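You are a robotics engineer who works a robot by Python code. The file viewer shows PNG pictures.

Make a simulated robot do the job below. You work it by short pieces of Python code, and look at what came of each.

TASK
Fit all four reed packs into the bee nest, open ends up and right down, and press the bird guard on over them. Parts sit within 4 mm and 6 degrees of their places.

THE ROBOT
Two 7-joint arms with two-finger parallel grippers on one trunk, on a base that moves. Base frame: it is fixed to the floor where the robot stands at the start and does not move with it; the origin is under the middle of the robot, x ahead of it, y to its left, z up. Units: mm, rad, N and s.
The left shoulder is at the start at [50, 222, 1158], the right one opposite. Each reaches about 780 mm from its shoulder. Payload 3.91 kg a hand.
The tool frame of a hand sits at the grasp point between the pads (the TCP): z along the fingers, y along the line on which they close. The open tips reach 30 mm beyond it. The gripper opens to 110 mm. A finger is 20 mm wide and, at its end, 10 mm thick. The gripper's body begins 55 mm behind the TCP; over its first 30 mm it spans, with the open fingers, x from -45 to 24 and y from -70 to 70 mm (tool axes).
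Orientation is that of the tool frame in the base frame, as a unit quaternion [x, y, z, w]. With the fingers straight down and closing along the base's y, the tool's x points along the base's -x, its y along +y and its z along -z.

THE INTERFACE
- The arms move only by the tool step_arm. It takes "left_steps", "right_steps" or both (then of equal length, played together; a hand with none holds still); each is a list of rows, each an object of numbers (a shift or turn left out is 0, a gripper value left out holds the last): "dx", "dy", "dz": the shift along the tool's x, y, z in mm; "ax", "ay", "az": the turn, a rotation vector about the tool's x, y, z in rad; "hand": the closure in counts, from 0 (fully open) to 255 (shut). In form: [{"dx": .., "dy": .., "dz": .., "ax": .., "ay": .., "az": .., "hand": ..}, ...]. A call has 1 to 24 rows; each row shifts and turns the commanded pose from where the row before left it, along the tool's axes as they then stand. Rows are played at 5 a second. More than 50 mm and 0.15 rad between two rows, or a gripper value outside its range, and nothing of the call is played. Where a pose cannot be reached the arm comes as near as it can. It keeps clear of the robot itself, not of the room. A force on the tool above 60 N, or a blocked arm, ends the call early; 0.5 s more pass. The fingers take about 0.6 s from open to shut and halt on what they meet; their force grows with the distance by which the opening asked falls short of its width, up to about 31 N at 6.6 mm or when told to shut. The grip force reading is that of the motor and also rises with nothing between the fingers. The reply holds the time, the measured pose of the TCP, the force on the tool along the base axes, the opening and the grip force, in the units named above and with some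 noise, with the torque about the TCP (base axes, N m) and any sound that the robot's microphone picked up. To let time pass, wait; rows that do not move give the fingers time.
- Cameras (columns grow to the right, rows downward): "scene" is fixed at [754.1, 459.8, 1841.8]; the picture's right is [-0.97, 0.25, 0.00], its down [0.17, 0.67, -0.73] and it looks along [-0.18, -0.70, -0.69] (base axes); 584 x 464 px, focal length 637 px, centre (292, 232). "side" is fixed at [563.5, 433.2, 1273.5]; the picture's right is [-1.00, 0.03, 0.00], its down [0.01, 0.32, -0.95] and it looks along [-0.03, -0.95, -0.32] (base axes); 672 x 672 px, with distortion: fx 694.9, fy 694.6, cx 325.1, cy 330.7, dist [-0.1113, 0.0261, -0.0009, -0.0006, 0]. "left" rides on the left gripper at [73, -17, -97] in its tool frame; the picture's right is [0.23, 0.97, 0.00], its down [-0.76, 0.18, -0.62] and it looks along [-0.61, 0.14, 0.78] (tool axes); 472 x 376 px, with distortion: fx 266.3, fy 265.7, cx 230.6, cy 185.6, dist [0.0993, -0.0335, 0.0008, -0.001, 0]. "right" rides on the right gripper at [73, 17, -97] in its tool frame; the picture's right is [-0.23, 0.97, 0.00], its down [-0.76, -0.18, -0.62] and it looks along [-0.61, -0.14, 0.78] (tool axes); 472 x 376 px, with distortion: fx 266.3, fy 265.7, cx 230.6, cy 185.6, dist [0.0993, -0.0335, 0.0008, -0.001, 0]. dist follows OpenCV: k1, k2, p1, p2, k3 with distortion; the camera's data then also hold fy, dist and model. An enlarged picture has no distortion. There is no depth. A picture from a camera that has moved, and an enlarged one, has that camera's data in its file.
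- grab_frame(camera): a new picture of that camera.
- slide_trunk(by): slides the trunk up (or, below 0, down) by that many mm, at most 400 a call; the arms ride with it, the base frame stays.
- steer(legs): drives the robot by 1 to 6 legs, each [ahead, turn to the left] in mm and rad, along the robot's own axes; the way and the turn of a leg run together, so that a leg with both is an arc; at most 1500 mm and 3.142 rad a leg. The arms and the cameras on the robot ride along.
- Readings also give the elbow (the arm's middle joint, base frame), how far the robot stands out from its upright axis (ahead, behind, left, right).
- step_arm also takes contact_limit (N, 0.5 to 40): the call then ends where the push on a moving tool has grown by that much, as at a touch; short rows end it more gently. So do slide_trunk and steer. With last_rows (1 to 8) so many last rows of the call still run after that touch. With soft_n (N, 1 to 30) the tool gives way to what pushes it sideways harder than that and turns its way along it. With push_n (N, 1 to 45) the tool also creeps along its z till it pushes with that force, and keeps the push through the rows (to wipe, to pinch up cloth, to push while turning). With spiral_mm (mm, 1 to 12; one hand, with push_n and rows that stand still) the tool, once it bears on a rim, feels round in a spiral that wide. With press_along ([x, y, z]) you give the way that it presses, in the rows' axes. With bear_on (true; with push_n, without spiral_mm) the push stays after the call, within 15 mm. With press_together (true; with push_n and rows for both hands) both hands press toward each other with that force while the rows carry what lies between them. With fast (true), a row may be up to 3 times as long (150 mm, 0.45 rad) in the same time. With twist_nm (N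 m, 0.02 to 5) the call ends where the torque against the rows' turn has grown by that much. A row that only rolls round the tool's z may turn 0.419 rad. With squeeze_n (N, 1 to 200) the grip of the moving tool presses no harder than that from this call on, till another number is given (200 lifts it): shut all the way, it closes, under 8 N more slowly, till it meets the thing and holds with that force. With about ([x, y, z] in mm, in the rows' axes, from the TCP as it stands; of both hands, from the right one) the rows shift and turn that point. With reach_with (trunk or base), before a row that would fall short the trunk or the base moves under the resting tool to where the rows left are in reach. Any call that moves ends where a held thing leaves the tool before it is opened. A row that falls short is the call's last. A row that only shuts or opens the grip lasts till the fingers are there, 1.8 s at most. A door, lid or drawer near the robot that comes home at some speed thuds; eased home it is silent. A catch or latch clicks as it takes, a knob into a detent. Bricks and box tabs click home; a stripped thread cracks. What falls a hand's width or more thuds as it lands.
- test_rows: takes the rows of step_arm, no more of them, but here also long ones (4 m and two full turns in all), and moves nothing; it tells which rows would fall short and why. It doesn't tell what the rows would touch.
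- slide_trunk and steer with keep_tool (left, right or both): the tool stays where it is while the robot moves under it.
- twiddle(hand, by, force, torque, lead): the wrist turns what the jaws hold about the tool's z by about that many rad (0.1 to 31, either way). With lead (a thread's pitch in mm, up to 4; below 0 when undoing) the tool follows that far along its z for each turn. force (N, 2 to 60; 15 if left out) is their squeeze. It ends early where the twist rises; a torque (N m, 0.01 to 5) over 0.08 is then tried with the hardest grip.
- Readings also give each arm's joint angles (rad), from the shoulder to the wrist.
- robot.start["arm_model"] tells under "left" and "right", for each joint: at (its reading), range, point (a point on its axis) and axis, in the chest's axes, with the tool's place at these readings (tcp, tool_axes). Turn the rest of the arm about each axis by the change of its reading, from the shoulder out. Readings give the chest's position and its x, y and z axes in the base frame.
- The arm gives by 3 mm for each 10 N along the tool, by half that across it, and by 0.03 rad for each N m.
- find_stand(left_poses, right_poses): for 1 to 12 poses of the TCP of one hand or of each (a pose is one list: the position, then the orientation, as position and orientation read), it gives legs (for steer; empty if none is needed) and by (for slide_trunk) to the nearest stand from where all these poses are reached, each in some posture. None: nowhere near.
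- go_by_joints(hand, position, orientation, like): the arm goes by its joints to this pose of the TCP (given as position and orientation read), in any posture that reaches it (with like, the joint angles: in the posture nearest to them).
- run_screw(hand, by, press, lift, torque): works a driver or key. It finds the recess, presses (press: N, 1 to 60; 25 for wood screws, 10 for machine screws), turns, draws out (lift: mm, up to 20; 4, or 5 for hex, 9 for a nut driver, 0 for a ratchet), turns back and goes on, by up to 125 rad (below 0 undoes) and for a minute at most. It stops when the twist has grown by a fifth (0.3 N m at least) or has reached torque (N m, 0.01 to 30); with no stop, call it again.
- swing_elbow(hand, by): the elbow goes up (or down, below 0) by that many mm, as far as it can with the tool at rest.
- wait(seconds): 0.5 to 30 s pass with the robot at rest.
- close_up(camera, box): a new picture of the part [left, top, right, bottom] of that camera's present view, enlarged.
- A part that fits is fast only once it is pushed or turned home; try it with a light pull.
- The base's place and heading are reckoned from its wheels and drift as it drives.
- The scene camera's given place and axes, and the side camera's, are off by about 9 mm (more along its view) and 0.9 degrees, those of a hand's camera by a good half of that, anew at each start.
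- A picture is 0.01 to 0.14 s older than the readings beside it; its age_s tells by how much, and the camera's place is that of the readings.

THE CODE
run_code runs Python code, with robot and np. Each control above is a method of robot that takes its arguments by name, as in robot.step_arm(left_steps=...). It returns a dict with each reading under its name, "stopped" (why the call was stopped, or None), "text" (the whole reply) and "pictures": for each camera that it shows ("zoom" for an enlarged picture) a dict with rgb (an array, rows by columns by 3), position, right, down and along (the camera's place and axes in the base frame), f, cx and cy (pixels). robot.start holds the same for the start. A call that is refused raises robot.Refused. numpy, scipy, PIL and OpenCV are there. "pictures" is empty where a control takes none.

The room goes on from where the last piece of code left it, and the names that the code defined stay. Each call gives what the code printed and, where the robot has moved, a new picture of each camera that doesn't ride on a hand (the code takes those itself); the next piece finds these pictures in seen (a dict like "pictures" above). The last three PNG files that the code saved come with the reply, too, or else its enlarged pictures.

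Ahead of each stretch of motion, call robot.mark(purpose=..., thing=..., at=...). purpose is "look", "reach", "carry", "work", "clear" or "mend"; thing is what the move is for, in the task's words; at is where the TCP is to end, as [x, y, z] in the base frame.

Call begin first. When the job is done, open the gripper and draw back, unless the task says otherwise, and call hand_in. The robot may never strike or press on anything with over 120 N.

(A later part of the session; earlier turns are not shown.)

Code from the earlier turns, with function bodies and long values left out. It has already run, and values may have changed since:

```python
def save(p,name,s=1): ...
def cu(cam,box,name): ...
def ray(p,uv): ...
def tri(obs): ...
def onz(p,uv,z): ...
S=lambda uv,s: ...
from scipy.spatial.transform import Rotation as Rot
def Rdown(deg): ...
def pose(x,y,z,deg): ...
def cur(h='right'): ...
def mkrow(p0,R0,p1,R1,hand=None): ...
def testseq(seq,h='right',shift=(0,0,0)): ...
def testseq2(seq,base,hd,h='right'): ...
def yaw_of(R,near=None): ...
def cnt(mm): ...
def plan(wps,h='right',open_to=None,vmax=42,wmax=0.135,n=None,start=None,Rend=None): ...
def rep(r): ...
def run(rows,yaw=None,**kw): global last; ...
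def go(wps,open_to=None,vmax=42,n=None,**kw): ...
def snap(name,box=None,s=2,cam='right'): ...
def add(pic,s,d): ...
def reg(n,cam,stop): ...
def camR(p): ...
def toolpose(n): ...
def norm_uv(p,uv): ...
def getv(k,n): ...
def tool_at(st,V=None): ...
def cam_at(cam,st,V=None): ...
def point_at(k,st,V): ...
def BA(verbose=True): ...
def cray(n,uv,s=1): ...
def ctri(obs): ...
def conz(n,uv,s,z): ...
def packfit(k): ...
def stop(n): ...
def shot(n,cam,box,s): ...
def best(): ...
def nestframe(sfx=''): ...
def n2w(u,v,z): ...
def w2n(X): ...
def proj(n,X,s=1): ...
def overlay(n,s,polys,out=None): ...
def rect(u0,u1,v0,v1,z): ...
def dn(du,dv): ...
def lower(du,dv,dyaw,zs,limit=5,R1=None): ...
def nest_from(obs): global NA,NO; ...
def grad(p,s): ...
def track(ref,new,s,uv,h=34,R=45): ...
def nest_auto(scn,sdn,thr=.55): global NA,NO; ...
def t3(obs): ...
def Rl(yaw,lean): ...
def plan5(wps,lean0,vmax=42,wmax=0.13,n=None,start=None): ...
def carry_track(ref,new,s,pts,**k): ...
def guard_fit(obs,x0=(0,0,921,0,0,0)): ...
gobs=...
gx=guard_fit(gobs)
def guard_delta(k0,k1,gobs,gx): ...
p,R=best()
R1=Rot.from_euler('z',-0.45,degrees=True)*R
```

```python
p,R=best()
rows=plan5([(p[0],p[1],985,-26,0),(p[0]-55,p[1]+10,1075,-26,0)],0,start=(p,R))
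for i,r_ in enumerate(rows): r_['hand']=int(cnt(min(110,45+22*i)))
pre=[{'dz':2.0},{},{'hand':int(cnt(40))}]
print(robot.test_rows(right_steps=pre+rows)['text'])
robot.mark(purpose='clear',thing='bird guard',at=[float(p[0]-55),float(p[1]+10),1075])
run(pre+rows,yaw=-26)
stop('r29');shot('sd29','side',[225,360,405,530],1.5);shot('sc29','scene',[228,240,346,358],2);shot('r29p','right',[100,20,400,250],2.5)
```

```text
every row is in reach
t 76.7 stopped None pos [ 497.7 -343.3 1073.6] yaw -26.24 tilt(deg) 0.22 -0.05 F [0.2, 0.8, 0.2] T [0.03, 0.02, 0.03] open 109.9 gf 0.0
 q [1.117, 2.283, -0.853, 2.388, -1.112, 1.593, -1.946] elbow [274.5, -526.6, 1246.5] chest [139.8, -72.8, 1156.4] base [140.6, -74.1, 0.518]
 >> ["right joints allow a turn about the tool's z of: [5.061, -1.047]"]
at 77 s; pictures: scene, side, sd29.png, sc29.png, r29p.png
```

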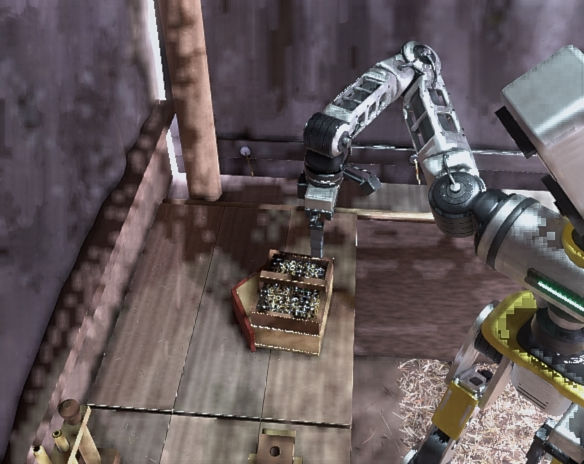

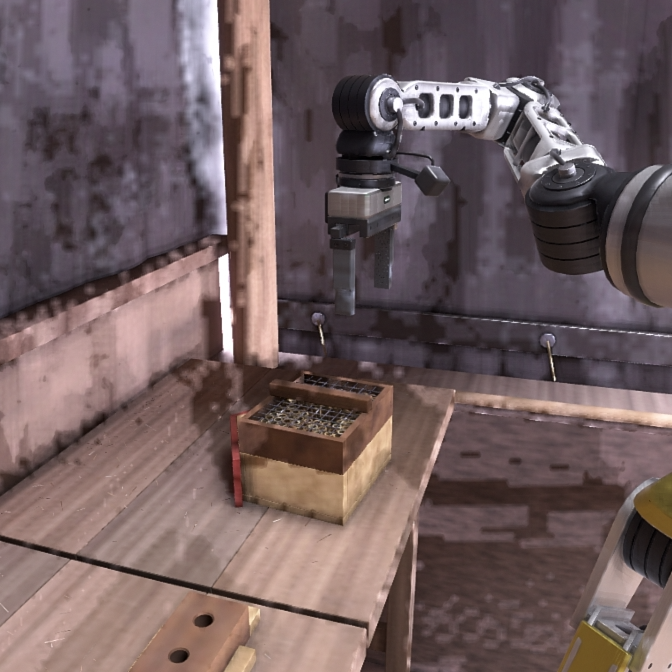

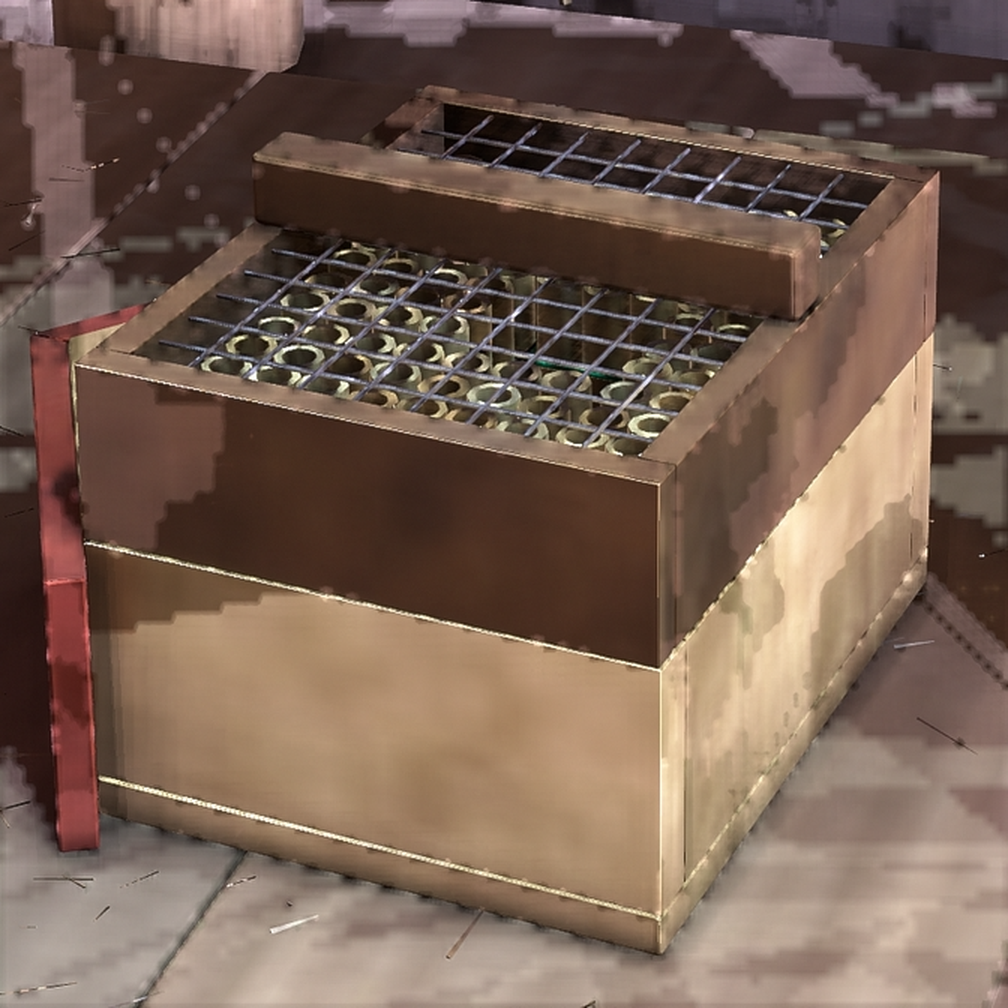

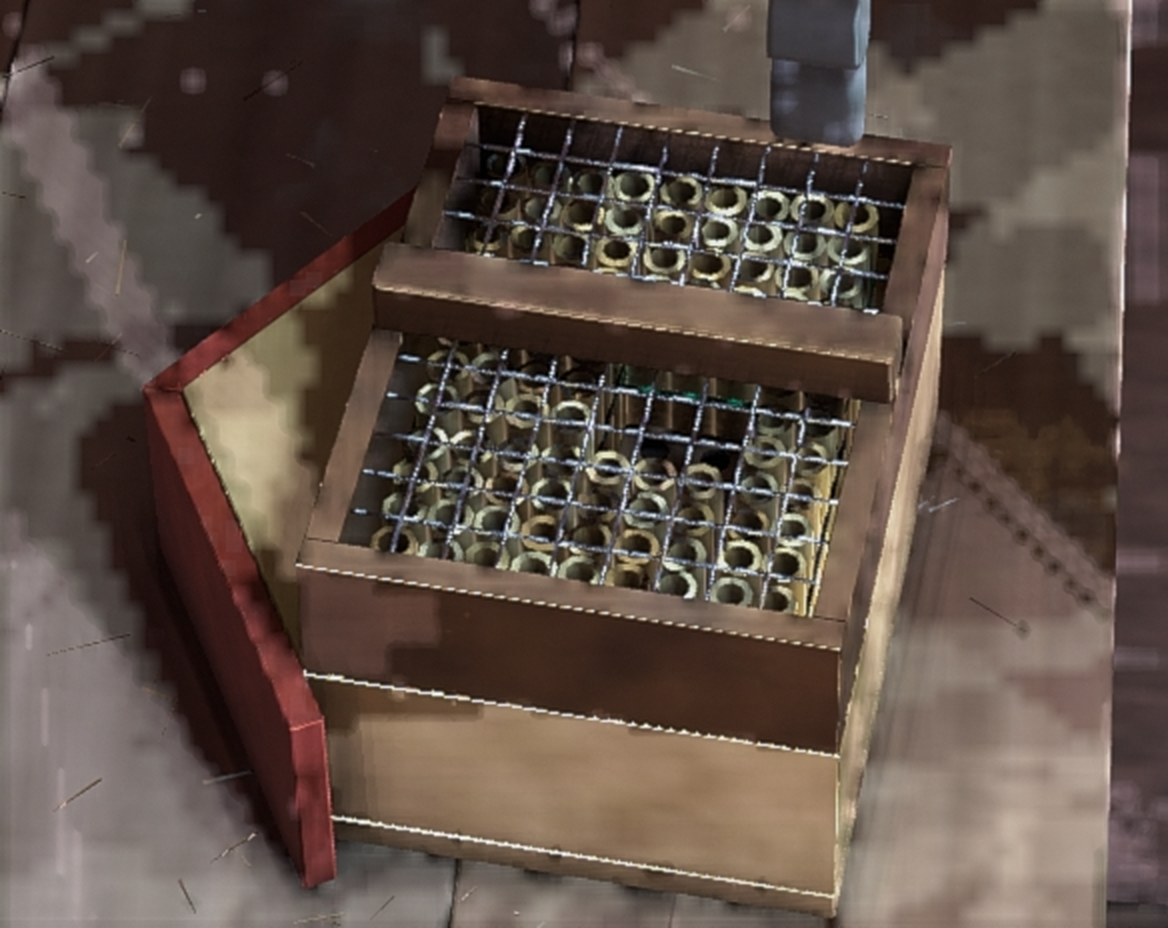

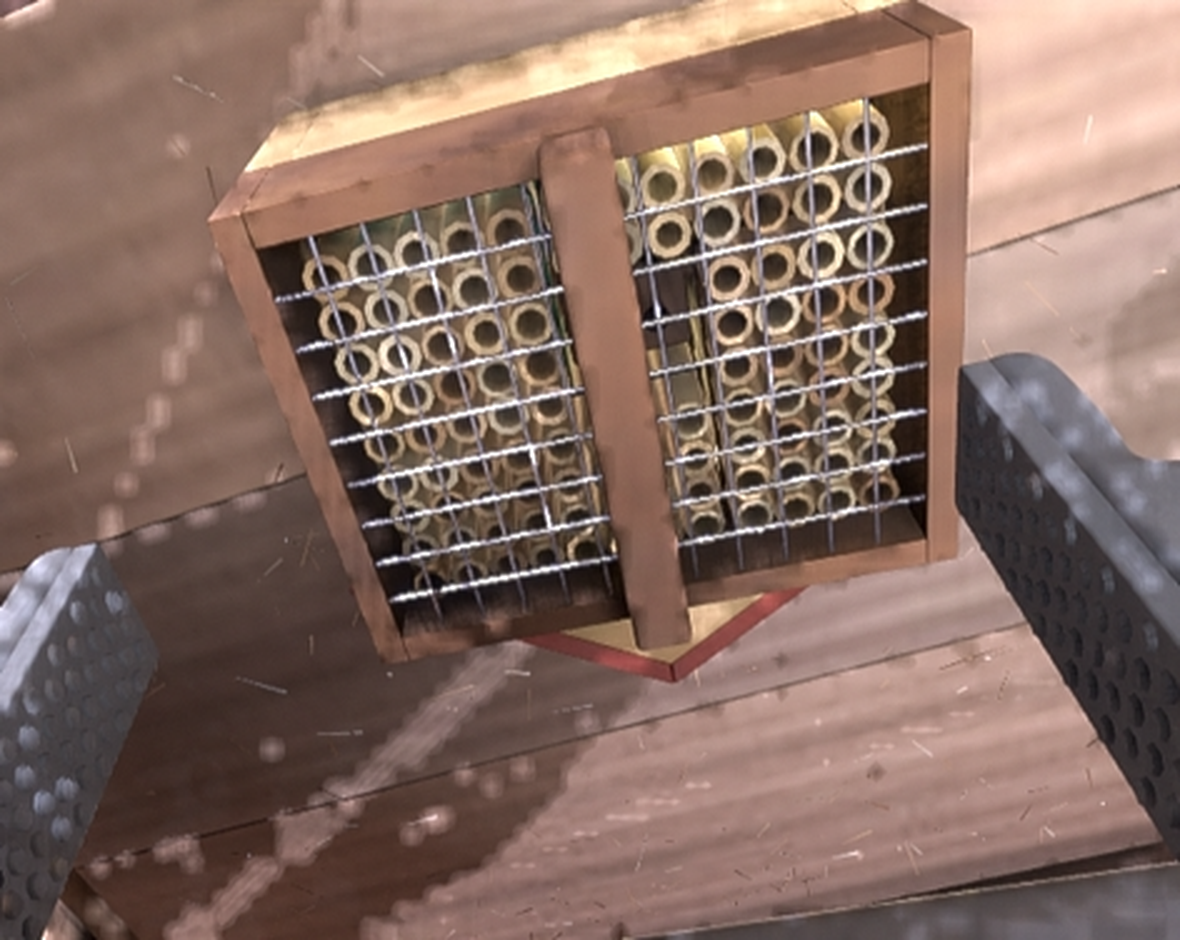

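```python
for k,a,b,c_ in [('A',(660,484),(839,648),(971,30)),('B',(941,169),(951,146),(208,219)),('C',(75,364),(297,565),(957,558)),('D',(420,88),(455,78),(388,663))]:
    print(k,t3([('sd29',a,1.5),('sc29',b,2),('r29p',c_,2.5)]))
print('nest',t3([('sd29',(660,670),1.5),('sc29',(837,756),2)]),t3([('sd29',(85,542),1.5),('sc29',(305,674),2)]))
```

```text
A (array([-66.3,  84.1, 909.4]), [0.15, 0.24, 0.11])
B (array([-67.8, -85.3, 909.8]), [0.28, 0.35, 0.11])
C (array([ 67.5,  83.9, 909.7]), [0.09, 0.13, 0.07])
D (array([ 67.1, -84.9, 909.5]), [1.23, 1.11, 0.28])
nest (array([-66.5,  84.2, 867.5]), [0.11, 0.11]) (array([ 67.7,  83.9, 867.1]), [0.16, 0.16])
at 77 s; pictures: none, as the robot has not moved
```

Request:
hand_in()

```text
Handed in.
```

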